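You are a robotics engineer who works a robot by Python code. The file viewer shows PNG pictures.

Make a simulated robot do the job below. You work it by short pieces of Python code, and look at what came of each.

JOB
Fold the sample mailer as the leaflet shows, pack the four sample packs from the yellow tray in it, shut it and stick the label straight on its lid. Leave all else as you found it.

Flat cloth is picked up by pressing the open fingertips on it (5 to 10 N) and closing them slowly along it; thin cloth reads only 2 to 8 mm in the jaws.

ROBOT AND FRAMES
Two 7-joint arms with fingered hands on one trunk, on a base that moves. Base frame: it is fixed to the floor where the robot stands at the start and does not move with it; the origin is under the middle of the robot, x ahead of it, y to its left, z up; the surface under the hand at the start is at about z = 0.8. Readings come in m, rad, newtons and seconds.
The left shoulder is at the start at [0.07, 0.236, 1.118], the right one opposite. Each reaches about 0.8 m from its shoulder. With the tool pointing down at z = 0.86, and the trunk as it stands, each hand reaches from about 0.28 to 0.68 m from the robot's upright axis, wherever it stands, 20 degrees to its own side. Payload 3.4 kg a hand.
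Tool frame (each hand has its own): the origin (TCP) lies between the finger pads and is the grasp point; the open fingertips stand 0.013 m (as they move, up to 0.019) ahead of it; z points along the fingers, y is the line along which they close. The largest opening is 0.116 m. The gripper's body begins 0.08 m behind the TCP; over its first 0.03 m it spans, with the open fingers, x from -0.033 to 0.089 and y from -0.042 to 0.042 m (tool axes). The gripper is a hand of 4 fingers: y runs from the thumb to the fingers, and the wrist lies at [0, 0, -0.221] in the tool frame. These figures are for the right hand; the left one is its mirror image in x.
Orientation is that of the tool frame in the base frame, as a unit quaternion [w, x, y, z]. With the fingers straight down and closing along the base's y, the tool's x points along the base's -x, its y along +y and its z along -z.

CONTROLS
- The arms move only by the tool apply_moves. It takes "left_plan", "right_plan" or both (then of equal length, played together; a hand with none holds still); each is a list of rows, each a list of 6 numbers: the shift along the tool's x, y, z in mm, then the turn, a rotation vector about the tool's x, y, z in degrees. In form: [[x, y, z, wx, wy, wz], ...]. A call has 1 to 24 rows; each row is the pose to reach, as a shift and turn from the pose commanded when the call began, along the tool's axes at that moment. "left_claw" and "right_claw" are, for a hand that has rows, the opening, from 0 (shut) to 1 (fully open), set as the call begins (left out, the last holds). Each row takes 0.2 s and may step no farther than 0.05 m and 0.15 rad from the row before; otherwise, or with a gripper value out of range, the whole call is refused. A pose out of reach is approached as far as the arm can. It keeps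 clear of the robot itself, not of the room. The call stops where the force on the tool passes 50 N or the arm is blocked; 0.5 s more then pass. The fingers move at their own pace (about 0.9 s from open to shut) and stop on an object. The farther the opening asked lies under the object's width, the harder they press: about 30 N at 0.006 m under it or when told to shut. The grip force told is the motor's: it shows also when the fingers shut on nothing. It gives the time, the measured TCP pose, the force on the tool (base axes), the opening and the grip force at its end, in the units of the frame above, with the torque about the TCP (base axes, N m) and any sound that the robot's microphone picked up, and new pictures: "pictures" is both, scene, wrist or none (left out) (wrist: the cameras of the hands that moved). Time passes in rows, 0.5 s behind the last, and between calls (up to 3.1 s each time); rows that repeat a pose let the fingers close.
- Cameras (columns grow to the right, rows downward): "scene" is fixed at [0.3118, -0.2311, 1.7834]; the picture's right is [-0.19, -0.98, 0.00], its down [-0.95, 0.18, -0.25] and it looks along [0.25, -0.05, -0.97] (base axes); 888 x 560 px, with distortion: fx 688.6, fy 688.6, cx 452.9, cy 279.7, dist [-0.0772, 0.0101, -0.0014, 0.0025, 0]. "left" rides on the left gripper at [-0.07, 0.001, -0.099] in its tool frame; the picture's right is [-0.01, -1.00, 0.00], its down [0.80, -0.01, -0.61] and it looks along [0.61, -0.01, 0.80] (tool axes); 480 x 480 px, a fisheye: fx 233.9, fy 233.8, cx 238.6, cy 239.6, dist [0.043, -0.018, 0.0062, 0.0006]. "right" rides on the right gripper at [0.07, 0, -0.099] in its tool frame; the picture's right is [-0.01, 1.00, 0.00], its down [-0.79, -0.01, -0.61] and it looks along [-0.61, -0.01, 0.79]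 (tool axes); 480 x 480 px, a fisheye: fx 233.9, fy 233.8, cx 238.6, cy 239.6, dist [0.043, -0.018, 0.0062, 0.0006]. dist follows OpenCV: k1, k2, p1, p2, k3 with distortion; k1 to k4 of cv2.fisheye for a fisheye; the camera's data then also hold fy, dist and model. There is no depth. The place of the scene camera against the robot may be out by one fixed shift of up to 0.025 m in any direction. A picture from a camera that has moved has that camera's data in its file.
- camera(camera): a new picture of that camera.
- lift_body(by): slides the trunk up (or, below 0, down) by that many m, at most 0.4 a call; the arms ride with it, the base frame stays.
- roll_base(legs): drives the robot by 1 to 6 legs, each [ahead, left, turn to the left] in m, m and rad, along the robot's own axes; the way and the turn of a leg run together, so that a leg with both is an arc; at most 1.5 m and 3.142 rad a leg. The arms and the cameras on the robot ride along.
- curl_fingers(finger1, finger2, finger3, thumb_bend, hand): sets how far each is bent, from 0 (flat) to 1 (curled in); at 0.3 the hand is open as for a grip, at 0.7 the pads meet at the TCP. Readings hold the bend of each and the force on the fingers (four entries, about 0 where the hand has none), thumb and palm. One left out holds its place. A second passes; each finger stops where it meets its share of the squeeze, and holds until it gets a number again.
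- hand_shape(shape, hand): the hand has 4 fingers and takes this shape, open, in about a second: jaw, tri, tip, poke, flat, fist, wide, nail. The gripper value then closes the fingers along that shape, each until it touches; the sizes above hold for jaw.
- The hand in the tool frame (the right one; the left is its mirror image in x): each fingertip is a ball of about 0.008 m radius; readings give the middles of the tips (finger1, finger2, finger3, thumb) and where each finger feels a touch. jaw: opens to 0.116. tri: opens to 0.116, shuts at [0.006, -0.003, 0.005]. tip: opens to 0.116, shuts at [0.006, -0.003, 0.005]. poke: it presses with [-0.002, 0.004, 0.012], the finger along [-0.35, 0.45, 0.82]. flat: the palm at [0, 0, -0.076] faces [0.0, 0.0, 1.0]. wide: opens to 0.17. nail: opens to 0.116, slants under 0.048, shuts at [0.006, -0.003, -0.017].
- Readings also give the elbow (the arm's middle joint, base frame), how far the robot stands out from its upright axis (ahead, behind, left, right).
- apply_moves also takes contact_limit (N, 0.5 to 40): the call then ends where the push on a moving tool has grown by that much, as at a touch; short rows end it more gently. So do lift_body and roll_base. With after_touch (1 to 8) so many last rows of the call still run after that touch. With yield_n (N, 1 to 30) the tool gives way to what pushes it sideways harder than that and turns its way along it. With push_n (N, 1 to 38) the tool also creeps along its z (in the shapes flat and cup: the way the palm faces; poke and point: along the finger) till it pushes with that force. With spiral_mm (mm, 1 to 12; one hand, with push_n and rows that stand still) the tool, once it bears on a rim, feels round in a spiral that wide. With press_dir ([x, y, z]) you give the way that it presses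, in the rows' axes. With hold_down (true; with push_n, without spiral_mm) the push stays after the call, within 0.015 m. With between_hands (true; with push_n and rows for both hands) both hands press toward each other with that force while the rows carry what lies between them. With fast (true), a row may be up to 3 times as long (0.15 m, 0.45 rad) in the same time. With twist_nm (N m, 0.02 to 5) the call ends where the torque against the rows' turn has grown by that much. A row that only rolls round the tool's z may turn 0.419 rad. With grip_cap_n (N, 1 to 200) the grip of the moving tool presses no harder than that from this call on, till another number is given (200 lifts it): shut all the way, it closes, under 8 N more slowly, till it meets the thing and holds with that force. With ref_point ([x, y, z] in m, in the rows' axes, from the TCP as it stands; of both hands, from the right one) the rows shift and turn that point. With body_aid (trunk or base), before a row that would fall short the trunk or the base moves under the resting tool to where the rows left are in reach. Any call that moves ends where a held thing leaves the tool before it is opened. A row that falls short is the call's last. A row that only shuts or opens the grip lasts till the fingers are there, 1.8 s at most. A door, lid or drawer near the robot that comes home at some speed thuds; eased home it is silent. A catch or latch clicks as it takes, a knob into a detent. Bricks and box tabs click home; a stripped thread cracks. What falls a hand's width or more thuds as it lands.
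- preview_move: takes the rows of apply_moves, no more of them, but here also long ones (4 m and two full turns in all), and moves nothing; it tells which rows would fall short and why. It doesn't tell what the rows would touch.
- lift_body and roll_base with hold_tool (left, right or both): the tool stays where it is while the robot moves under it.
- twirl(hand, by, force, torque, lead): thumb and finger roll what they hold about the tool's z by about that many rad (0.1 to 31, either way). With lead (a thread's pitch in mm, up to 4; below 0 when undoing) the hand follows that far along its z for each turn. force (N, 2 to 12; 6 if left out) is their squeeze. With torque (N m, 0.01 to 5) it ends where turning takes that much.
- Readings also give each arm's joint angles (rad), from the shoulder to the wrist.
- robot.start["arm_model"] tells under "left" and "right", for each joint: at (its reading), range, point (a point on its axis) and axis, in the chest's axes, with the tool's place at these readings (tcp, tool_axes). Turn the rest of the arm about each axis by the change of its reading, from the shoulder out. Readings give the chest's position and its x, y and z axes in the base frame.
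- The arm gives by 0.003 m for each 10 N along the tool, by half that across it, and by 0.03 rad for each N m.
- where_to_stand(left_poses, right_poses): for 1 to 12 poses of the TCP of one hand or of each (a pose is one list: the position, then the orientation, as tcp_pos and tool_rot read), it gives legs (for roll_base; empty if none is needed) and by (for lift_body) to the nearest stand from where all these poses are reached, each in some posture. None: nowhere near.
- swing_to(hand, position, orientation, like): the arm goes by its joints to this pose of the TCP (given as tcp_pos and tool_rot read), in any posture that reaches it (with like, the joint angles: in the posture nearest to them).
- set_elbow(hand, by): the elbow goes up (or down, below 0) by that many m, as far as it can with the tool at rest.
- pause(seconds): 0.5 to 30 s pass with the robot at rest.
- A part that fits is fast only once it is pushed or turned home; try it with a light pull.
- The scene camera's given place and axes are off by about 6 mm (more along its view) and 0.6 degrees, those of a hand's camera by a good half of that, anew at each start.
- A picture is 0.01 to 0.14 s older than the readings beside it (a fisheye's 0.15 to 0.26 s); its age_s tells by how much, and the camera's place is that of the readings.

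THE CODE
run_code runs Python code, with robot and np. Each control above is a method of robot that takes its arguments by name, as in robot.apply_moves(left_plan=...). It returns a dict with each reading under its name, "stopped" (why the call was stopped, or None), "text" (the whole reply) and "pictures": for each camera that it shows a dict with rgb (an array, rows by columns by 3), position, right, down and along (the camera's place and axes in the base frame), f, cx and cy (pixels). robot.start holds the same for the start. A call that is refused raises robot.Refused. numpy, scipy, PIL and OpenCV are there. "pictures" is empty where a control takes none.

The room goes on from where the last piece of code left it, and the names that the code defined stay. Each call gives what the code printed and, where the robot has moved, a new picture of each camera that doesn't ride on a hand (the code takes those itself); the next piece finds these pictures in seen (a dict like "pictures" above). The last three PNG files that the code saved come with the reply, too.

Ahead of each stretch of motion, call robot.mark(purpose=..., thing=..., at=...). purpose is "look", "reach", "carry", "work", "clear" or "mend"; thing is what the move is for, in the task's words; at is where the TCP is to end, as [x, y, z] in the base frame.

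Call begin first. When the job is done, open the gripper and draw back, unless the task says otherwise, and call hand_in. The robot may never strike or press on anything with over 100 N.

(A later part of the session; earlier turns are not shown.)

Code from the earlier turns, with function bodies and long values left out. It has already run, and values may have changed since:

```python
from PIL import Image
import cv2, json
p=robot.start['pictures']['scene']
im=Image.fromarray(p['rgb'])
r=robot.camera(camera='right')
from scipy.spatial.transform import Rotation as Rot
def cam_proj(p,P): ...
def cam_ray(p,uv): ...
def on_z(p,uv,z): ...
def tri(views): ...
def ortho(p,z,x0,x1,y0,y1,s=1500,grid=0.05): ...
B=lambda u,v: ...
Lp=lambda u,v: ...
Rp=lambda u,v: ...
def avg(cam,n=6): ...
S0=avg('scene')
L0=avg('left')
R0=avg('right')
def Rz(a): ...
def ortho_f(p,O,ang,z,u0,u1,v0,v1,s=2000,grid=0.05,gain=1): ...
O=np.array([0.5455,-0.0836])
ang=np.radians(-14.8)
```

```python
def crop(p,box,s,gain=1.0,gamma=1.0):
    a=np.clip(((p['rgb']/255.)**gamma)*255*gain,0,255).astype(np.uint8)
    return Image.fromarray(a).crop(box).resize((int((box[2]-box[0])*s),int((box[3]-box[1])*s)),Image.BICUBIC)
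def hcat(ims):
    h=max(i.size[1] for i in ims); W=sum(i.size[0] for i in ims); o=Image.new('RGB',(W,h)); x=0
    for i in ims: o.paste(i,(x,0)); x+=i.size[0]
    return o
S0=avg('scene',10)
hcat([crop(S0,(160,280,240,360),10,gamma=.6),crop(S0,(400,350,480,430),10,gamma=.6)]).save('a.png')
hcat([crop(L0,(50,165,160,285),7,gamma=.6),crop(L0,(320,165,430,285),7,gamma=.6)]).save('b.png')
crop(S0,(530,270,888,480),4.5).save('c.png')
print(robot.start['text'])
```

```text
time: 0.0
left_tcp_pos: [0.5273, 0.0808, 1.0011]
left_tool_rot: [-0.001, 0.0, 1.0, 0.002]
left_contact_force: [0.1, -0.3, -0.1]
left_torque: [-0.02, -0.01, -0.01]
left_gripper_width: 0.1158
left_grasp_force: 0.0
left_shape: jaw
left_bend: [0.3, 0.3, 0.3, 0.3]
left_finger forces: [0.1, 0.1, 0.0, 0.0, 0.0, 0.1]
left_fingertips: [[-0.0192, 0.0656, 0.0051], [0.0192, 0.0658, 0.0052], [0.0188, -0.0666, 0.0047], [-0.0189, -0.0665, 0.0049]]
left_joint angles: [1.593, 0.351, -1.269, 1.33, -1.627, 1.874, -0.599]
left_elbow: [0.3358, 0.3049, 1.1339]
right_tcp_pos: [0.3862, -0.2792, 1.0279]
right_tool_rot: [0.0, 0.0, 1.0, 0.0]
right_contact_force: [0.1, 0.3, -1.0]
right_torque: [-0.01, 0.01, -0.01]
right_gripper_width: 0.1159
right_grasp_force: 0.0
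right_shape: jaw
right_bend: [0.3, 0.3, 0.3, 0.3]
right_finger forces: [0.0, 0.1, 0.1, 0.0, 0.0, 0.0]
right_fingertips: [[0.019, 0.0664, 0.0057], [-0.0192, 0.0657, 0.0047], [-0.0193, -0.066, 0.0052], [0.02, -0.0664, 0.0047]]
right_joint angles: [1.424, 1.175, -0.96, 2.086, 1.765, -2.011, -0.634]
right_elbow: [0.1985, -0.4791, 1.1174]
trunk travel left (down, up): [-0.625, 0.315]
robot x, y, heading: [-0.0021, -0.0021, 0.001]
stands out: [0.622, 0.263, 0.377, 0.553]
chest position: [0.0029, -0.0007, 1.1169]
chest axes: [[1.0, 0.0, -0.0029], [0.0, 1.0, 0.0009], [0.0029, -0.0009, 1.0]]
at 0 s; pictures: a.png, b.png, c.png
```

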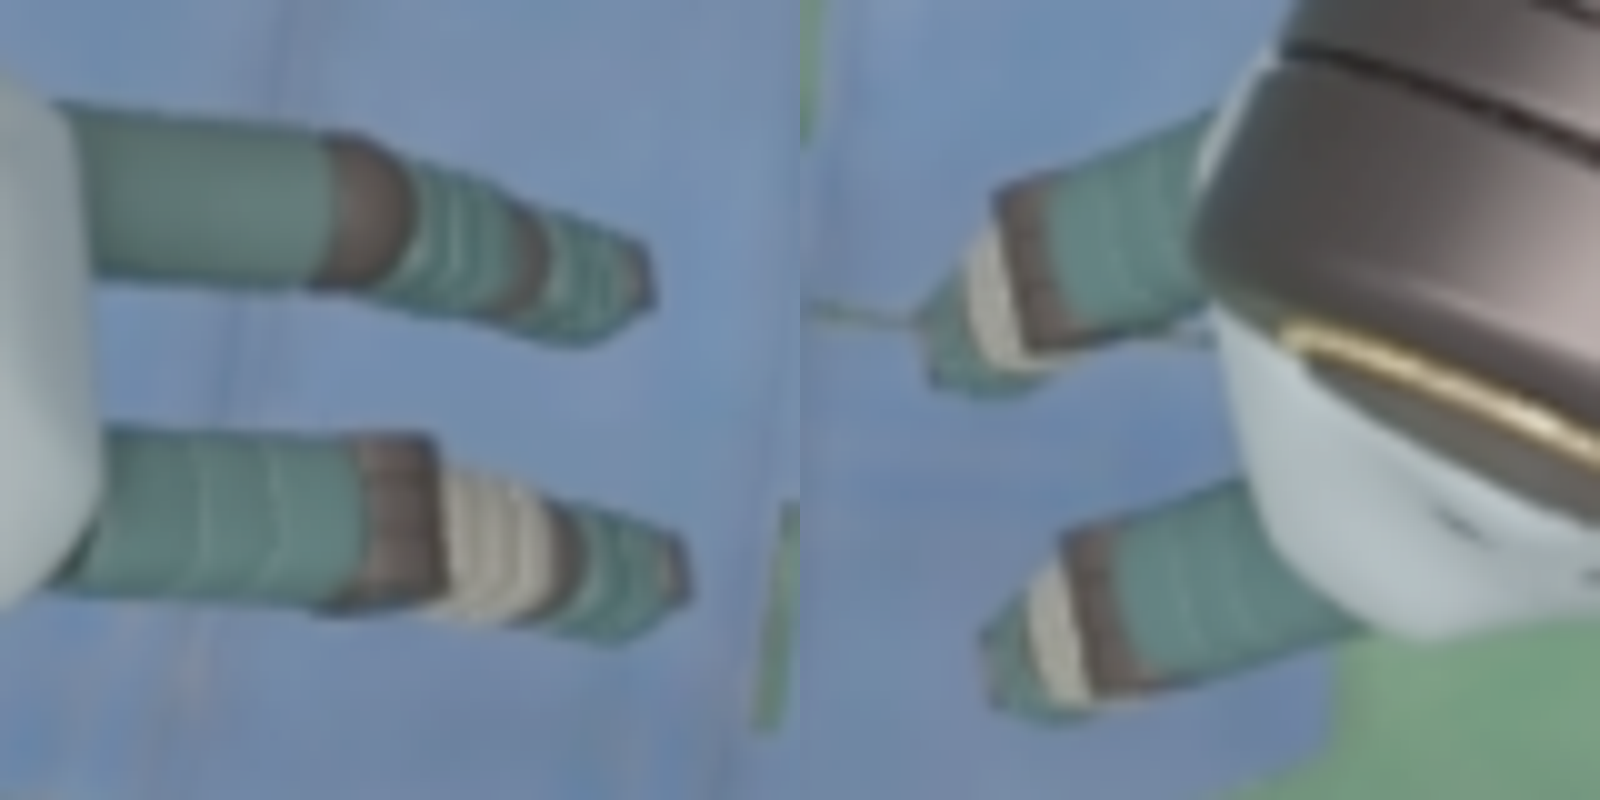

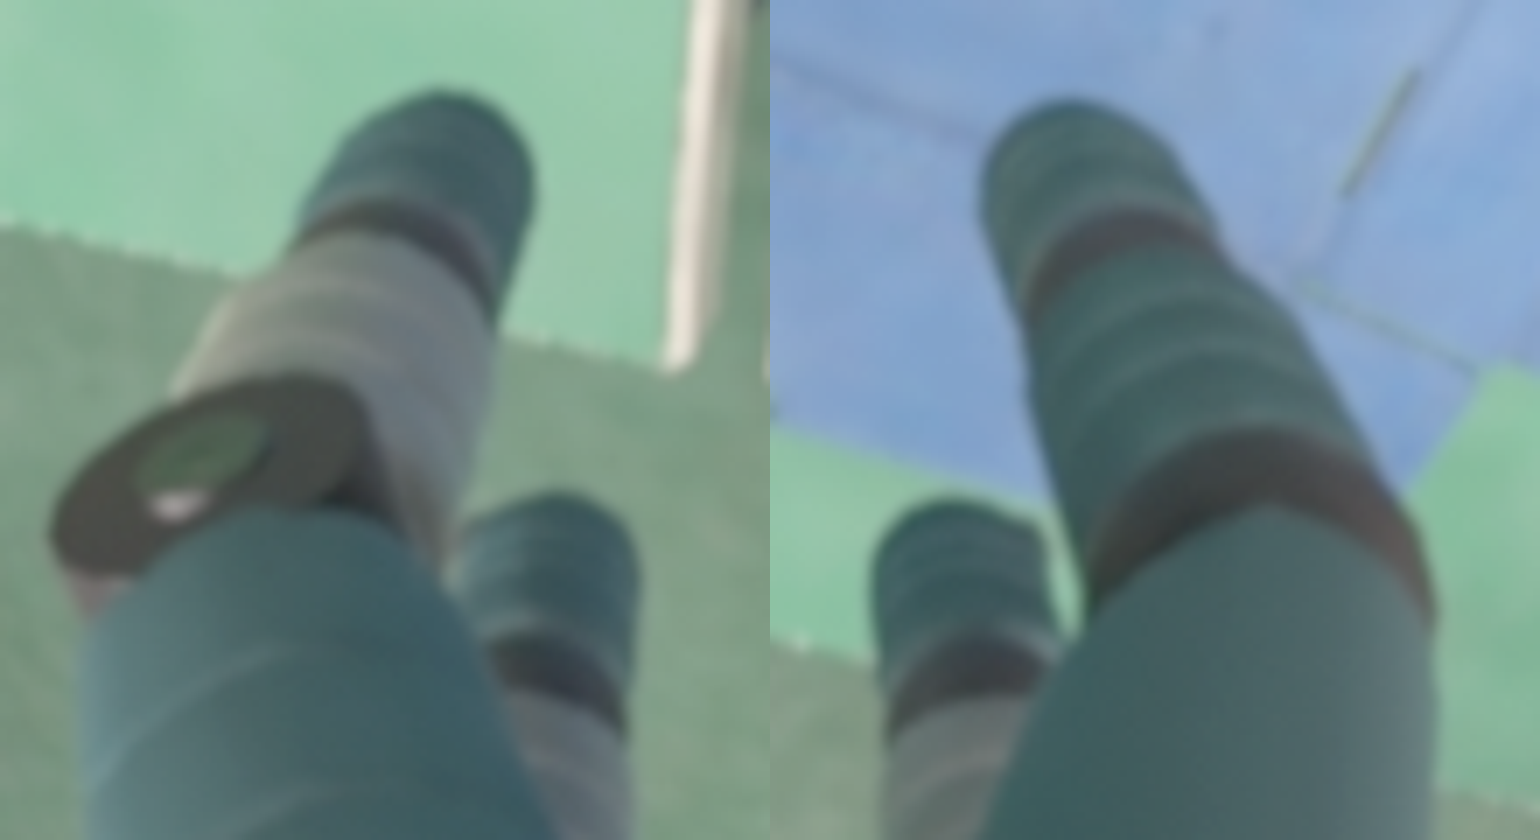

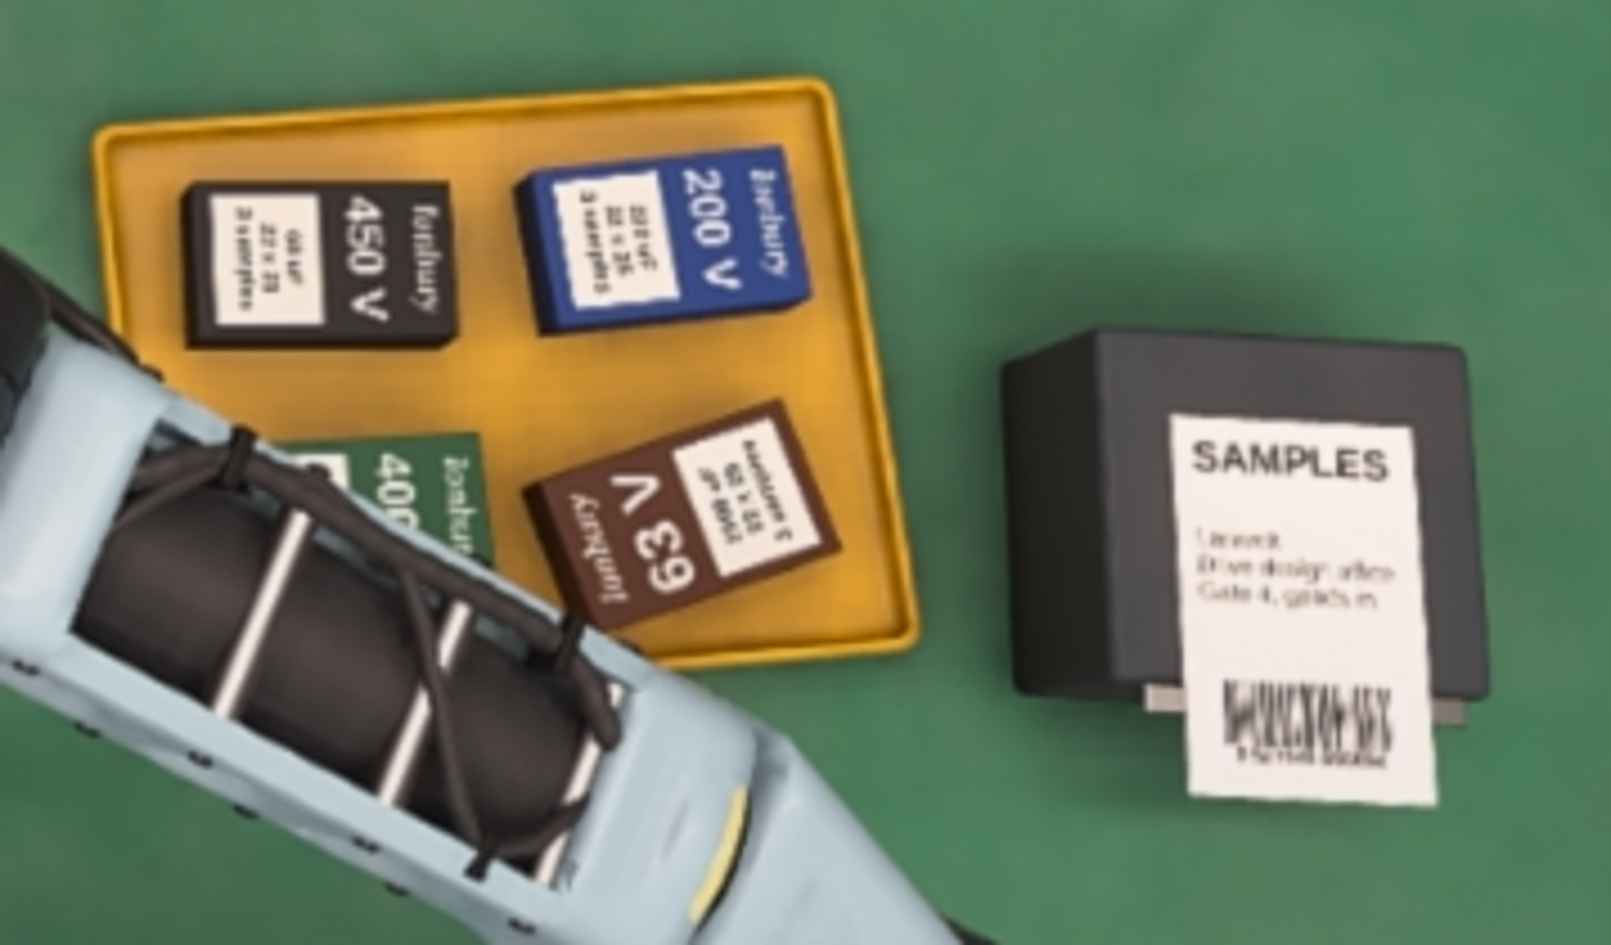

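```python
from scipy.optimize import least_squares
def o2px(p,px,py,u1,v1=0.35,s=2000,z=0.8):
    P=Rz(ang)@np.array([u1-py/s,v1-px/s,0])+[O[0],O[1],z]
    return cam_proj(p,P)[0]
F={'slb':((456,812),(447,386),None),'slf':((456,986),(446,567),None),'srb':((933,812),(939,390),(946,800)),'srf':((933,986),(938,568),(943,976)),
'stud':((316,1264),(299,851),(335,1248)),'notch':((697,1197),(690,786),(706,1186)),'rib':((1261,746),None,(1277,735)),'lib':((130,749),(108,316),(150,737)),
'rif':(None,(1271,636),(1273,1043)),'rd':((1057,322),None,(1077,303)),'rbc':((945,735),(949,311),(958,724)),'rfc':((945,1067),(948,653),(953,1055))}
obs=[]
for k,(a,b,c) in F.items():
    if a: obs.append((k,0,o2px(S0,*a,0.45)))
    if b: obs.append((k,1,o2px(L0,*b,0.25)))
    if c: obs.append((k,2,o2px(R0,*c,0.45)))
def adj(p,x):
    q=dict(p); R=Rot.from_rotvec(x[3:6]).as_matrix()
    q['position']=p['position']+x[:3]
    for k in('right','down','along'): q[k]=R@p[k]
    return q
def q2R(q): return Rot.from_quat([q[1],q[2],q[3],q[0]]).as_matrix()
def R2q(R): q=Rot.from_matrix(R).as_quat(); return [float(q[3]),float(q[0]),float(q[1]),float(q[2])]
st=robot.start
def tips(r,h): return np.array(r[h+'_tcp_pos'])+np.array(r[h+'_fingertips'])@q2R(r[h+'_tool_rot']).T
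tl,tr=tips(st,'left'),tips(st,'right')
print(cam_proj(S0,tl),cam_proj(S0,tr))
tipobs=[(tl[2],(218.5,307.8)),(tl[3],(221.5,337.5)),(tr[1],(419.2,382.8)),(tr[0],(425.0,415.3))]
keys=list(F)
def res(x):
    cams=[adj(S0,x[0:6]),adj(L0,x[6:12]),adj(R0,x[12:18])]; z=x[18]; P=x[19:].reshape(-1,2); o=[]
    for k,c,uv in obs: o+=list((cam_proj(cams[c],[*P[keys.index(k)],z])[0]-uv)/0.6)
    for X,uv in tipobs: o+=list((cam_proj(cams[0],X)[0]-uv)/1.5)
    o+=list(x[0:3]/0.015)+list(x[3:6]/0.007)+list(x[6:9]/0.003)+list(x[9:12]/0.005)+list(x[12:15]/0.003)+list(x[15:18]/0.005)
    return np.array(o)
P0=np.array([on_z([S0,L0,R0][[c for kk,c,_ in obs if kk==k][0]],[uv for kk,c,uv in obs if kk==k][0],0.8)[0,:2] for k in keys])
sol=least_squares(res,np.r_[np.zeros(18),0.8,P0.ravel()]); x=sol.x
print(np.round(x[:18].reshape(3,6),4),x[18],np.round(np.abs(sol.fun).max(),2),np.round(sol.fun[-26:],1))
P=dict(zip(keys,x[19:].reshape(-1,2)))
c=(P['slb']+P['slf']+P['srb']+P['srf'])/4; d=(P['slb']+P['slf']-P['srb']-P['srf'])/2
print(c,np.degrees(np.arctan2(d[1],d[0]))-90,np.linalg.norm(d))
SCX=x[:6].copy()
```

```text
[[104.78957267 319.15389564]
 [106.78830462 350.59829046]
 [215.91459938 329.91263272]
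 [212.57859632 299.25108667]] [[426.846837   412.2216586 ]
 [421.10623515 377.67845871]
 [537.59969739 355.06468707]
 [545.83714868 389.7410758 ]]
[[-0.0043 -0.0021  0.0345 -0.0017 -0.0055 -0.0068]
 [ 0.0014  0.0035 -0.0027 -0.0005 -0.0001  0.0011]
 [-0.0011 -0.0024  0.0052  0.0081 -0.0015  0.0022]] 0.7947991396609311 19.81 [  2.2  19.8  -2.1 -19.6  -0.1  -0.5  -0.2  -0.1  -0.3  -0.1   2.3  -0.2
  -0.8  -1.    0.5   1.2  -0.9  -0.1  -0.    0.2  -0.4  -0.8   1.7   1.6
  -0.3   0.4]
[ 0.55867158 -0.08056056] -15.108547716161993 0.24793044238484127
at 0 s; pictures: none, as the robot has not moved
```

```python
tipobs=[(tl[3],(218.5,307.8)),(tl[2],(221.5,337.5)),(tr[1],(419.2,382.8)),(tr[0],(425.0,415.3))]
sol=least_squares(res,np.r_[np.zeros(18),0.8,P0.ravel()]); x=sol.x
print(np.round(x[:18].reshape(3,6),4),x[18],np.round(np.abs(sol.fun).max(),2),np.round(sol.fun[-26:],1))
P=dict(zip(keys,x[19:].reshape(-1,2)))
c=(P['slb']+P['slf']+P['srb']+P['srf'])/4; d=(P['slb']+P['slf']-P['srb']-P['srf'])/2
print(c,np.degrees(np.arctan2(d[1],d[0]))-90,np.linalg.norm(d))
SCX=x[:6].copy(); O0=c.copy(); A0=np.arctan2(d[1],d[0])-np.pi/2
AM=robot.start['arm_model']
def fk(h,q):
    m=AM[h]; R=np.eye(3); t=np.zeros(3); pts=[]
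    for i in range(7):
        p=np.array(m['point'][i]); a=np.array(m['axis'][i]); a=a/np.linalg.norm(a)
        pts.append(R@p+t)
        Ri=Rot.from_rotvec(a*(q[i]-m['at'][i])).as_matrix()
        t=t+R@(p-Ri@p); R=R@Ri
    return R@np.array(m['tcp'])+t, R@np.array(m['tool_axes']).T, np.array(pts)
for h in('left','right'):
    p,R,pts=fk(h,st[h+'_joint angles']); C=np.array(st['chest axes']).T
    print(h,C@p+st['chest position'],st[h+'_tcp_pos'],C@pts[3]+st['chest position'],st[h+'_elbow'])
    print(np.linalg.norm(pts[3]-pts[1]),np.linalg.norm(pts[5]-pts[3]),np.linalg.norm(pts[5]-p))
import inspect
print([m for m in dir(robot) if not m.startswith('_')])
r=robot.preview_move(left_plan=[[0,0,50,0,0,0],[0,0,100,0,0,0]]); print(r)
```

```text
[[-0.0012 -0.0018  0.0265 -0.0005 -0.0037 -0.0067]
 [-0.0001  0.0019 -0.0033 -0.0011  0.0008  0.001 ]
 [-0.0001 -0.0008  0.0044  0.0088 -0.0014  0.0025]] 0.7974324101737548 1.77 [-0.8 -0.1 -0.5 -0.1  0.5 -0.2  0.5  0.4 -0.1 -0.1  1.8 -0.1 -0.5 -1.
 -0.   0.6 -1.1 -0.2  0.2  0.2 -0.  -0.3  1.5  1.8 -0.3  0.5]
[ 0.55720794 -0.08068276] -15.114467985349378 0.24542456995895992
left [0.5228383  0.08085362 0.99975073] [0.5273, 0.0808, 1.0011] [0.33568966 0.30475478 1.13140522] [0.3358, 0.3049, 1.1339]
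0.27500754081116024 0.304847781918268 0.22140275517945732
right [ 0.38181827 -0.27658641  1.02734631] [0.3862, -0.2792, 1.0279] [ 0.19783423 -0.47907865  1.11466026] [0.1985, -0.4791, 1.1174]
0.27496798210326184 0.30483610494096314 0.22140293584294496
['Refused', 'start']
{'stopped': None, 'text': 'every row is in reach\nleft fingertips at the last pose, as now bent (base frame): [[0.544, 0.147, 0.895], [0.506, 0.147, 0.895], [0.506, 0.015, 0.895], [0.544, 0.015, 0.895]]', 'every row is in reach': '', 'left fingertips at the last pose, as now bent (base frame)': [[0.544, 0.147, 0.895], [0.506, 0.147, 0.895], [0.506, 0.015, 0.895], [0.544, 0.015, 0.895]], 'pictures': {}}
at 0 s; pictures: scene
```

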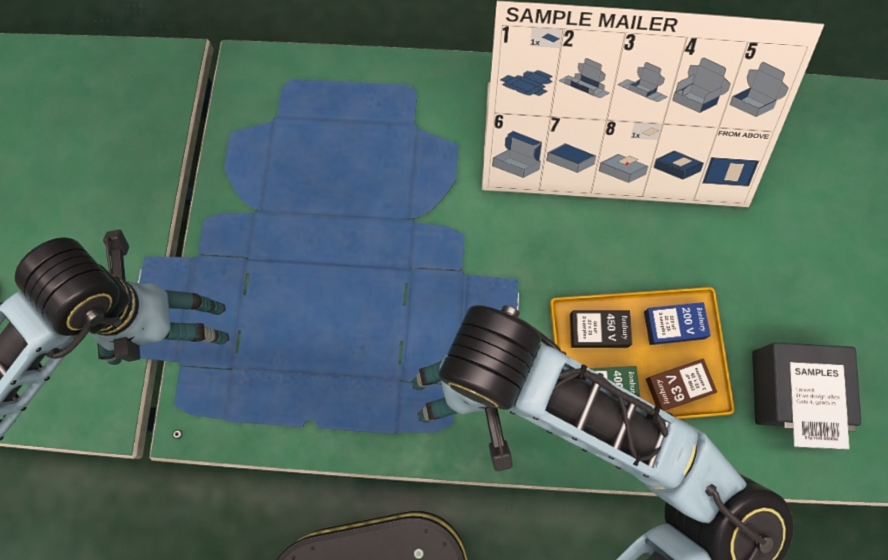

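```python
import numpy as np
np.set_printoptions(precision=4,suppress=True,linewidth=150)
from scipy.spatial.transform import Slerp
ZT=0.797
RT=Rz(A0); OT=np.array([O0[0],O0[1],0.0])
def T2W(p): return RT@np.asarray(p,float)+OT+[0,0,ZT]
def W2T(p): return (np.asarray(p,float)-OT-[0,0,ZT])@RT
ST=dict(robot.start); CMD={}
def meas(h,r=None):
    r=r or ST
    return W2T(r[h+'_tcp_pos']), RT.T@q2R(r[h+'_tool_rot'])
def upd(r,reset=()):
    for k,v in r.items():
        if k not in('pictures',): ST[k]=v
    for h in reset: CMD[h]=meas(h)
upd(robot.start,('left','right'))
def tipsT(h): p,R=meas(h); return p+np.array(ST[h+'_fingertips'])@R.T
def show(r=None,hs=('left','right')):
    if r is not None:
        ex={k:v for k,v in r.items() if not k.startswith(('left_','right_')) and k not in('text','pictures','trunk travel left (down, up)','robot x, y, heading','stands out','chest position','chest axes')}
        print(ex)
    for h in hs:
        p,R=meas(h)
        print(h,'p',p,'z',R[:,2].round(2),'y',R[:,1].round(2),'F',(np.array(ST[h+'_contact_force'])@RT).round(1),'w',ST[h+'_gripper_width'],'g',ST[h+'_grasp_force'],'ff',ST[h+'_finger forces'],'err',((p-CMD[h][0])*1000).round(1))
        print('   q',ST[h+'_joint angles'],'elb',W2T(ST[h+'_elbow']).round(3))
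def mark(purpose,thing,at): robot.mark(purpose=purpose,thing=thing,at=[float(a) for a in T2W(at)])
def ori(z,y):
    z=np.array(z,float); z/=np.linalg.norm(z); y=np.array(y,float); y=y-z*(y@z); y/=np.linalg.norm(y)
    return np.stack([np.cross(y,z),y,z],1)
def lean(psi,tau,s=-1):
    "fingers lean by tau toward heading psi; s=-1: +y on the lower/rear side"
    psi,tau=np.radians(psi),np.radians(tau); f=np.array([np.cos(psi),np.sin(psi),0]); up=np.array([0,0,1.])
    return ori(f*np.sin(tau)-up*np.cos(tau), s*(f*np.cos(tau)+up*np.sin(tau)))
def rangle(A,B): return np.linalg.norm(Rot.from_matrix(A.T@B).as_rotvec())
def slerp(A,B,t): return A@Rot.from_rotvec(t*Rot.from_matrix(A.T@B).as_rotvec()).as_matrix()
def path(start,wps,step=0.035,rstep=0.13,n=None,ease=True):
    W=[start]+[(np.array(p,float),R) for p,R in wps]
    c=[max(np.linalg.norm(W[i+1][0]-W[i][0])/step,rangle(W[i][1],W[i+1][1])/rstep,1e-6) for i in range(len(W)-1)]
    cum=np.r_[0,np.cumsum(c)]; tot=cum[-1]
    nn=int(np.ceil(tot-1e-9))+(1 if ease and tot>2 else 0); n=max(n or 0,nn,1)
    w=np.ones(n)
    if ease and tot>2 and n>=3: w[0]=0.6; w[-1]=0.4
    s=np.cumsum(w)/w.sum()*tot; out=[]
    for t in s:
        i=min(np.searchsorted(cum,t,side='right')-1,len(c)-1); f=min((t-cum[i])/c[i],1)
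        out.append((W[i][0]+(W[i+1][0]-W[i][0])*f,slerp(W[i][1],W[i+1][1],f)))
    return out
def rows(h,ps):
    p0,R0=CMD[h]
    return [[float(a) for a in np.r_[R0.T@(p-p0)*1000,np.degrees(Rot.from_matrix(R0.T@R).as_rotvec())]] for p,R in ps]
def run(L=None,R=None,lc=None,rc=None,quiet=False,**kw):
    P={h:list(v) for h,v in(('left',L),('right',R)) if v}
    n=max(len(v) for v in P.values())
    for h in P: P[h]+=[P[h][-1]]*(n-len(P[h]))
    for i in range(0,n,24):
        a={h+'_plan':rows(h,v[i:i+24]) for h,v in P.items()}
        if i==0:
            if lc is not None: a['left_claw']=float(lc)
            if rc is not None: a['right_claw']=float(rc)
        r=robot.apply_moves(**a,**kw); upd(r)
        for h,v in P.items():
            if r['stopped'] or 'push_n' in kw or 'yield_n' in kw: CMD[h]=meas(h)
            else: CMD[h]=v[i:i+24][-1]
        if r['stopped']: break
    if not quiet: show(r,tuple(P))
    return r
def go(L=None,R=None,step=0.035,rstep=0.13,**kw):
    n=max([len(path(CMD[h],w,step,rstep)) for h,w in(('left',L),('right',R)) if w])
    return run(L=path(CMD['left'],L,step,rstep,n) if L else None,R=path(CMD['right'],R,step,rstep,n) if R else None,**kw)
def prev(L=None,R=None):
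    a={h+'_plan':rows(h,[(np.array(p,float),Q) for p,Q in w]) for h,w in(('left',L),('right',R)) if w}
    print(robot.preview_move(**a)['text'])
def scene(n=3): return adj(avg('scene',n),SCX)
def topT(p,z=0,u0=-0.25,u1=0.45,v0=-0.35,v1=0.35,s=2000,gain=1.3,grid=0.05): return Image.fromarray(ortho_f(p,O0,A0,ZT+z,u0,u1,v0,v1,s,grid,gain))
S0c=adj(S0,SCX)
tgt=T2W([-0.50,0,0])[:2]-np.array(ST['robot x, y, heading'][:2]); turn=A0-ST['robot x, y, heading'][2]
leg=(Rz(-turn/2)[:2,:2]@tgt)
print(tgt,leg,turn)
mark('reach','mailer blank',[-0.1,-0.25,0.23])
r=robot.roll_base(legs=[[float(leg[0]),float(leg[1]),float(turn)]]); upd(r,('left','right')); print(r['text']); show()
print(W2T([*ST['robot x, y, heading'][:2],0]))
topT(S0c).save('a.png')
```

```text
[0.0766 0.0518] [0.0691 0.0615] -0.2647972310316208
time: 1.7
left_tcp_pos: [0.6054, -0.0132, 1.001]
left_tool_rot: [-0.001, 0.134, 0.991, 0.001]
left_contact_force: [0.7, -0.6, 0.1]
left_torque: [0.02, -0.01, -0.01]
left_gripper_width: 0.1158
left_grasp_force: 0.0
left_shape: jaw
left_bend: [0.3, 0.3, 0.3, 0.3]
left_finger forces: [0.0, 0.0, 0.1, 0.1, 0.1, 0.0]
left_fingertips: [[-0.0192, 0.0656, 0.0051], [0.0192, 0.0658, 0.0052], [0.0188, -0.0666, 0.0047], [-0.0189, -0.0665, 0.0049]]
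left_joint angles: [1.595, 0.351, -1.271, 1.326, -1.627, 1.876, -0.6]
left_elbow: [0.4791, 0.255, 1.1324]
right_tcp_pos: [0.374, -0.32, 1.0267]
right_tool_rot: [-0.001, 0.135, 0.991, 0.002]
right_contact_force: [0.7, 0.4, -0.6]
right_torque: [0.01, -0.03, 0.0]
right_gripper_width: 0.1159
right_grasp_force: 0.0
right_shape: jaw
right_bend: [0.3, 0.3, 0.3, 0.3]
right_finger forces: [0.0, 0.0, 0.1, 0.1, 0.1, 0.1]
right_fingertips: [[0.019, 0.0664, 0.0057], [-0.0192, 0.0657, 0.0047], [-0.0193, -0.066, 0.0052], [0.02, -0.0664, 0.0047]]
right_joint angles: [1.422, 1.175, -0.96, 2.086, 1.766, -2.009, -0.634]
right_elbow: [0.1389, -0.4618, 1.1152]
trunk travel left (down, up): [-0.625, 0.315]
robot x, y, heading: [0.0747, 0.0549, -0.269]
stands out: [0.623, 0.263, 0.377, 0.553]
chest position: [0.0781, 0.0497, 1.1182]
chest axes: [[0.9635, -0.2675, -0.0035], [0.2675, 0.9635, 0.0006], [0.0032, -0.0015, 1.0]]
left p [0.0289 0.0777 0.204 ] z [-0.  0. -1.] y [0.01 1.   0.  ] F [ 0.8 -0.4  0.1] w 0.1158 g 0.0 ff [0.0, 0.0, 0.1, 0.1, 0.1, 0.0] err [0. 0. 0.]
   q [1.595, 0.351, -1.271, 1.326, -1.627, 1.876, -0.6] elb [-0.163  0.304  0.335]
right p [-0.1145 -0.2788  0.2297] z [-0.  0. -1.] y [0.01 1.   0.  ] F [ 0.6  0.6 -0.6] w 0.1159 g 0.0 ff [0.0, 0.0, 0.1, 0.1, 0.1, 0.1] err [0. 0. 0.]
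   q [1.422, 1.175, -0.96, 2.086, 1.766, -2.009, -0.634] elb [-0.304 -0.477  0.318]
[-0.5012  0.0051 -0.797 ]
at 2 s; pictures: scene, a.png
```

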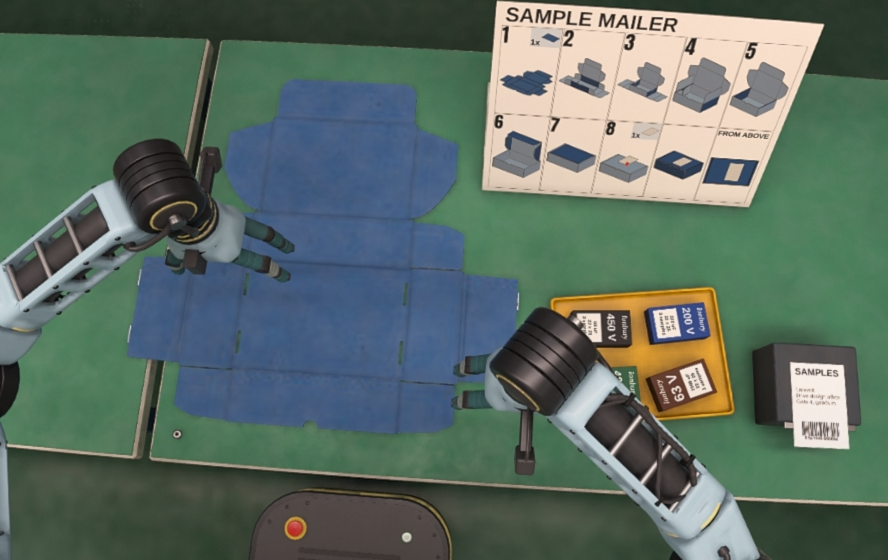

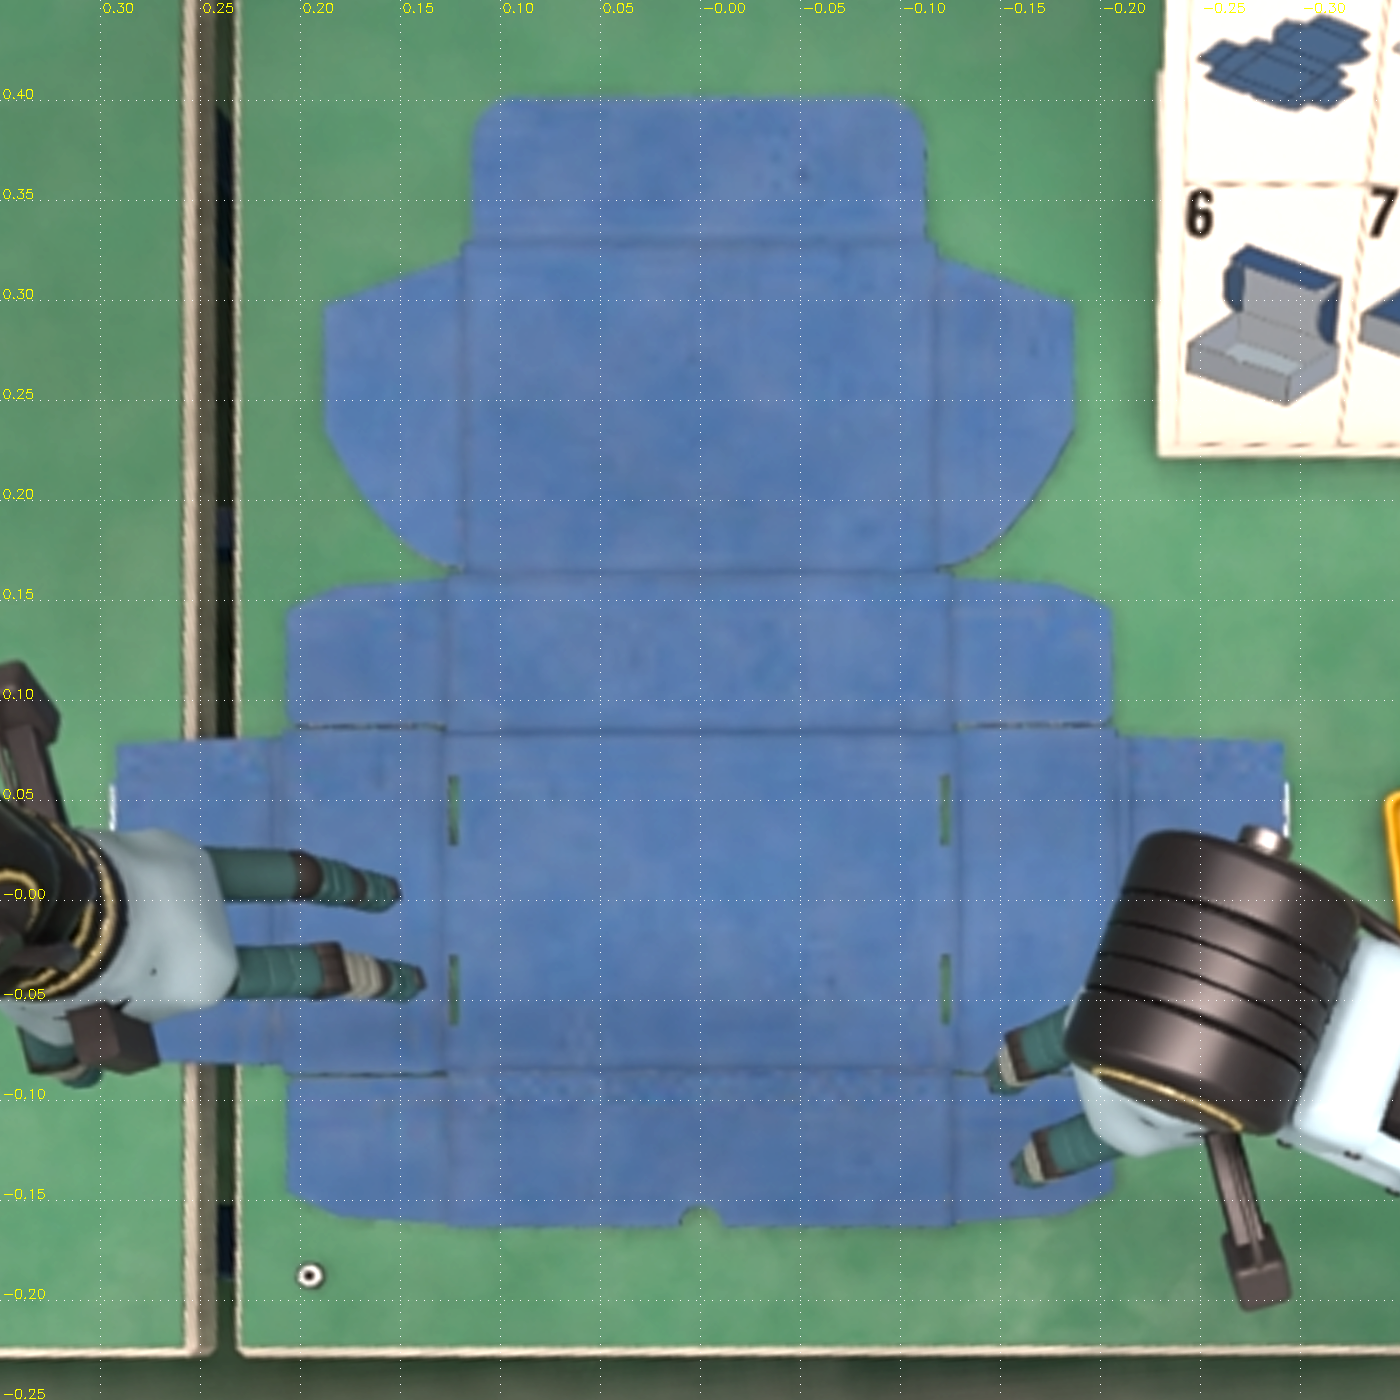

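```python
S1=scene(); L1=avg('left',3); R1=avg('right',3); ST1=dict(ST)
RH=ori([0,0,-1],[-1,0,0])
RL=lean(0,30,-1)
prev(L=[([-0.175,0.07,0.06],RL),([-0.165,0.07,0.0],RL),([-0.05,0.07,0.07],RL)],R=[([0.0,-0.05,0.05],RH),([0.0,-0.05,0.013],RH),([0.0,-0.05,0.013],RH)])
mark('reach','mailer front wall',[-0.17,0.07,0.04])
r=robot.hand_shape(shape='nail',hand='left'); upd(r); print(r['text'])
```

```text
left hand would fall short: row 1 (row 1: joint 4 at its end (1 is at the shoulder); short by 0.023 m and 0.157 rad; another posture of the arm reaches the last pose; with body_aid the robot looks for a place from which the rows are in reach)
left fingertips at the last pose, as now bent (base frame): [[0.478, 0.035, 0.829], [0.468, -0.002, 0.829], [0.578, -0.032, 0.895], [0.588, 0.005, 0.895]]
right fingertips at the last pose, as now bent (base frame): [[0.474, -0.129, 0.805], [0.484, -0.092, 0.805], [0.611, -0.127, 0.805], [0.601, -0.163, 0.806]]
time: 2.6
left_tcp_pos: [0.6047, -0.0128, 1.0]
left_tool_rot: [0.0, 0.134, 0.991, 0.001]
left_contact_force: [-0.2, -0.3, -0.4]
left_torque: [0.01, -0.04, 0.01]
left_gripper_width: 0.1158
left_grasp_force: 0.0
left_shape: nail
left_bend: [0.3, 0.3, 0.3, 0.3]
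left_finger forces: [0.0, 0.1, 0.0, 0.0, 0.1, 0.0]
left_fingertips: [[-0.0192, 0.0656, 0.0051], [0.0192, 0.0658, 0.0052], [0.0188, -0.0666, 0.0047], [-0.0189, -0.0665, 0.0049]]
left_joint angles: [1.595, 0.351, -1.271, 1.328, -1.627, 1.876, -0.599]
left_elbow: [0.4822, 0.2539, 1.1343]
right_tcp_pos: [0.3731, -0.3196, 1.0274]
right_tool_rot: [-0.001, 0.135, 0.991, 0.002]
right_contact_force: [-0.1, 0.0, 0.2]
right_torque: [-0.02, -0.01, -0.02]
right_gripper_width: 0.1159
right_grasp_force: 0.0
right_shape: jaw
right_bend: [0.3, 0.3, 0.3, 0.3]
right_finger forces: [0.0, 0.1, 0.1, 0.0, 0.0, 0.0]
right_fingertips: [[0.019, 0.0664, 0.0057], [-0.0192, 0.0657, 0.0047], [-0.0193, -0.066, 0.0052], [0.02, -0.0664, 0.0047]]
right_joint angles: [1.422, 1.175, -0.96, 2.086, 1.766, -2.009, -0.634]
right_elbow: [0.1389, -0.4618, 1.1152]
trunk travel left (down, up): [-0.625, 0.315]
robot x, y, heading: [0.0747, 0.055, -0.269]
stands out: [0.622, 0.263, 0.377, 0.553]
chest position: [0.0787, 0.0492, 1.1185]
chest axes: [[0.9635, -0.2675, -0.0028], [0.2675, 0.9635, 0.0009], [0.0025, -0.0016, 1.0]]
at 3 s; pictures: scene
```

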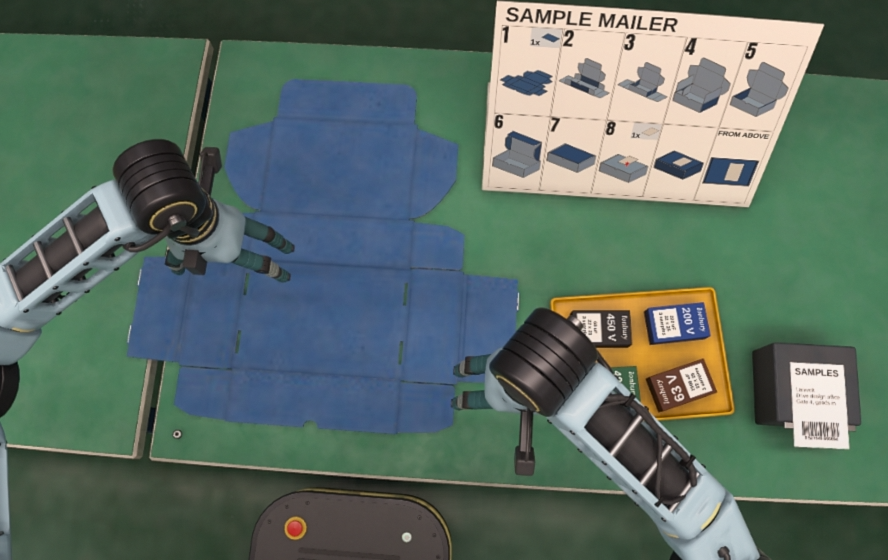

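```python
pl=[([-0.10,0.06,0.11],slerp(CMD['left'][1],RL,0.62)),([-0.165,0.045,0.035],RL)]
pr=[([-0.03,-0.11,0.11],slerp(CMD['right'][1],RH,0.7)),([0.0,-0.065,0.03],RH)]
prev(L=pl,R=pr)
mark('reach','mailer base and front wall',[0.0,-0.065,0.03])
r=go(L=pl,R=pr,lc=0.2,rc=0.25,rstep=0.135)
print(ST['left_fingertips'],ST['right_fingertips']); print(tipsT('left'),tipsT('right'))
L2=avg('left',3);R2=avg('right',3);S2=scene(); ST2=dict(ST)
hcat([crop(L2,(0,0,480,480),2),crop(R2,(0,0,480,480),2)]).save('w.png')
```

```text
every row is in reach
left fingertips at the last pose, as now bent (base frame): [[0.36, 0.041, 0.794], [0.35, 0.004, 0.794], [0.461, -0.026, 0.86], [0.471, 0.011, 0.86]]
right fingertips at the last pose, as now bent (base frame): [[0.47, -0.143, 0.823], [0.48, -0.107, 0.822], [0.607, -0.141, 0.823], [0.597, -0.178, 0.823]]
{'stopped': None, 'time': 6.4, "left joints allow a turn about the tool's z of": [5.585, -1.396], "right joints allow a turn about the tool's z of": [5.236, -0.873]}
left p [-0.1655  0.0469  0.0337] z [ 0.5  -0.   -0.86] y [-0.86 -0.   -0.5 ] F [-0.7 -0.1  0. ] w 0.0237 g 0.0 ff [0.0, 0.0, 0.1, 0.1, 0.1, 0.0] err [-0.5  1.9 -1.3]
   q [1.241, 0.483, -1.733, 2.423, -2.498, 1.778, 1.908] elb [-0.184  0.34   0.231]
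right p [-0.0008 -0.0645  0.029 ] z [ 0. -0. -1.] y [-1.  0. -0.] F [-0.2 -0.1 -0.3] w 0.0277 g 0.1 ff [0.0, 0.1, 0.0, 0.1, 0.0, 0.0] err [-0.8  0.5 -1. ]
   q [1.316, 0.401, -1.443, 1.494, 1.33, -1.58, -2.07] elb [-0.173 -0.319  0.256]
[[-0.0194, 0.0201, -0.0173], [0.019, 0.0194, -0.0166], [0.0193, -0.0189, -0.0174], [-0.0187, -0.0197, -0.017]] [[0.0185, 0.0225, 0.0056], [-0.0193, 0.023, 0.0048], [-0.019, -0.0218, 0.0051], [0.0192, -0.0232, 0.0048]]
[[-0.1915  0.0663  0.0385]
 [-0.1906  0.0279  0.0383]
 [-0.1579  0.0277  0.0583]
 [-0.157   0.0657  0.0582]] [[-0.0234 -0.0829  0.0234]
 [-0.0238 -0.0451  0.0241]
 [ 0.021  -0.0455  0.0239]
 [ 0.0223 -0.0837  0.0243]]
at 6 s; pictures: scene, w.png
```

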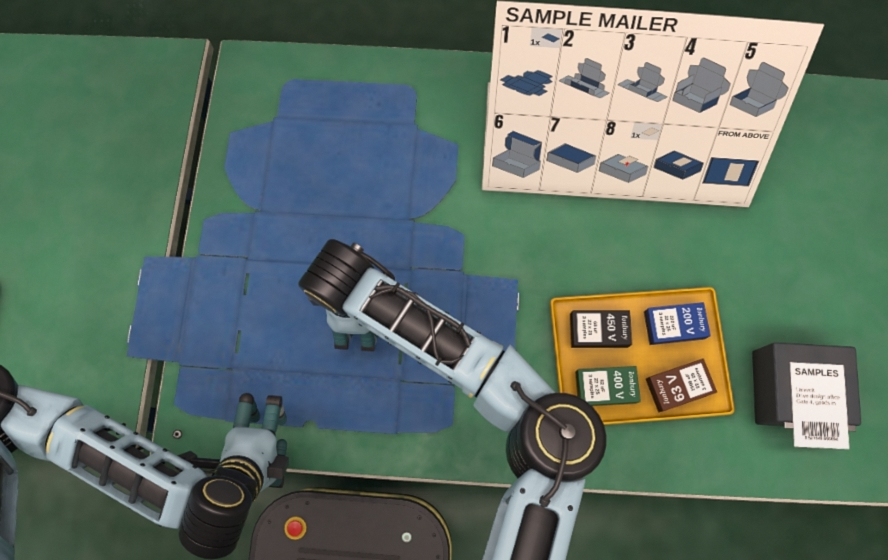

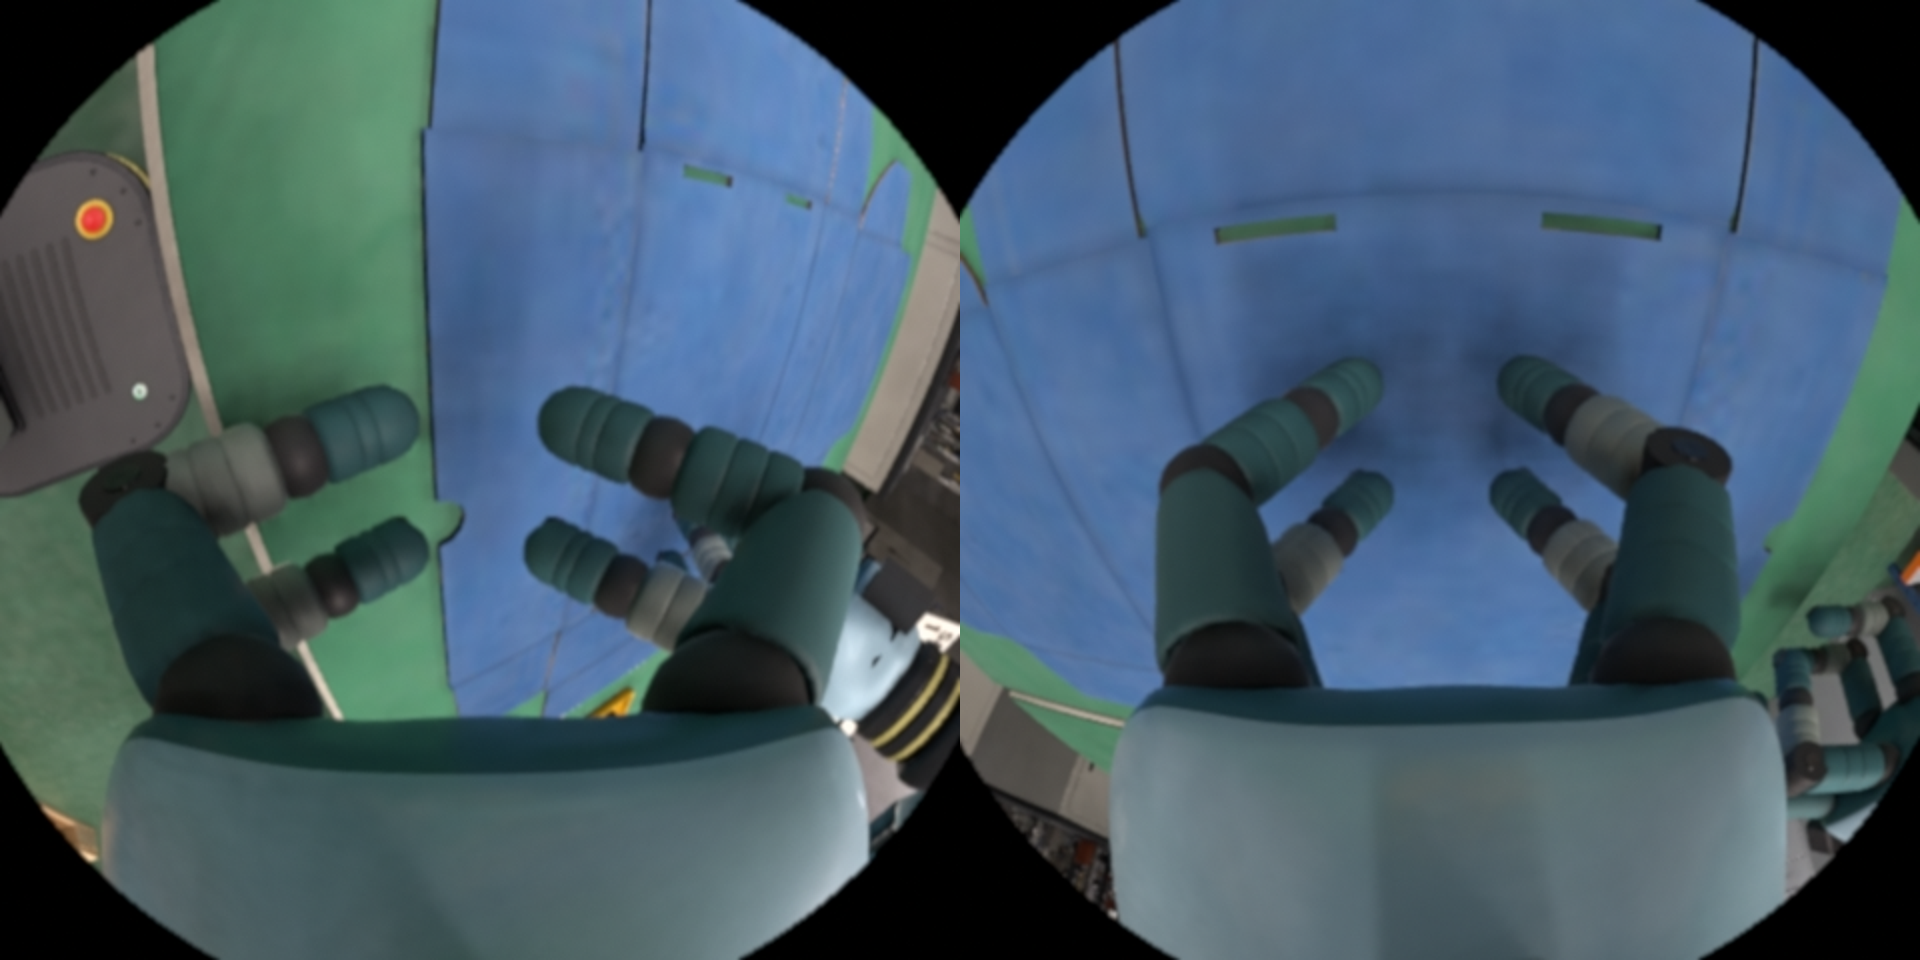

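```python
def toolcam(p,h,r=None):
    r=r or ST; R=q2R(r[h+'_tool_rot']); q=dict(p); q['position']=R.T@(p['position']-r[h+'_tcp_pos'])
    for k in('right','down','along'): q[k]=R.T@p[k]
    return q
def on_x(p,uv,x):
    D=cam_ray(p,uv); return p['position']+D*((x-p['position'][0])/D[:,0])[:,None]
tl_=toolcam(L2,'left'); tr_=toolcam(R2,'right')
print(cam_proj(tl_,ST['left_fingertips'])*2, cam_proj(tr_,ST['right_fingertips'])*2+[960,0])
print(on_x(tl_,[Lp(*a) for a in[(297,457),(388,418),(385,387),(830,497),(660,457),(570,420)]],-0.019), on_x(tl_,[Lp(122,482)],-0.030))
print(on_x(tr_,[Rp(*a) for a in[(1205,480),(1313,418),(1355,385),(1570,413),(1526,382)]],0.019), on_x(tr_,[Rp(1688,455)],0.030))
def sideview(q,x,s=9000):
    ys=np.arange(-0.09,0.09,1/s); zs=np.arange(-0.085,0.025,1/s); Y,Z=np.meshgrid(ys,zs)
    uv=cam_proj(q,np.stack([np.full(Y.size,x),Y.ravel(),Z.ravel()],1)).astype(np.float32)
    o=cv2.remap(q['rgb'],uv[:,0].reshape(Y.shape),uv[:,1].reshape(Y.shape),cv2.INTER_CUBIC)
    o=((o/255.)**0.65*255).astype(np.uint8); o[45::90,::6]=255; o[::6,::90]=255
    return Image.fromarray(o)
sideview(tl_,0.019).save('a.png')
hcat([crop(L2,(150,170,330,320),5,gamma=.65),crop(L2,(180,30,280,130),7,gamma=.7)]).save('b.png')
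hcat([topT(L2,0,-0.22,0.02,-0.1,0.2,2500,1.2),topT(R2,0,-0.12,0.12,-0.2,0.1,2500,1.2)]).save('c.png')
```

```text
[[378.6359 428.7821]
 [399.8112 555.228 ]
 [548.0291 559.1729]
 [570.1363 432.145 ]] [[1521.7826  392.6823]
 [1511.572   509.1086]
 [1360.3715  508.363 ]
 [1339.0725  393.0368]]
[[-0.019   0.0352 -0.0268]
 [-0.019   0.0191 -0.0119]
 [-0.019   0.0224  0.0035]
 [-0.019  -0.0722 -0.0389]
 [-0.019  -0.0366 -0.026 ]
 [-0.019  -0.0203 -0.0122]] [[-0.03    0.058  -0.0495]]
[[ 0.019  -0.0451 -0.0304]
 [ 0.019  -0.0274 -0.0069]
 [ 0.019  -0.0201  0.0099]
 [ 0.019   0.0322 -0.0052]
 [ 0.019   0.0243  0.0112]] [[ 0.03    0.0441 -0.0385]]
at 6 s; pictures: a.png, b.png, c.png
```

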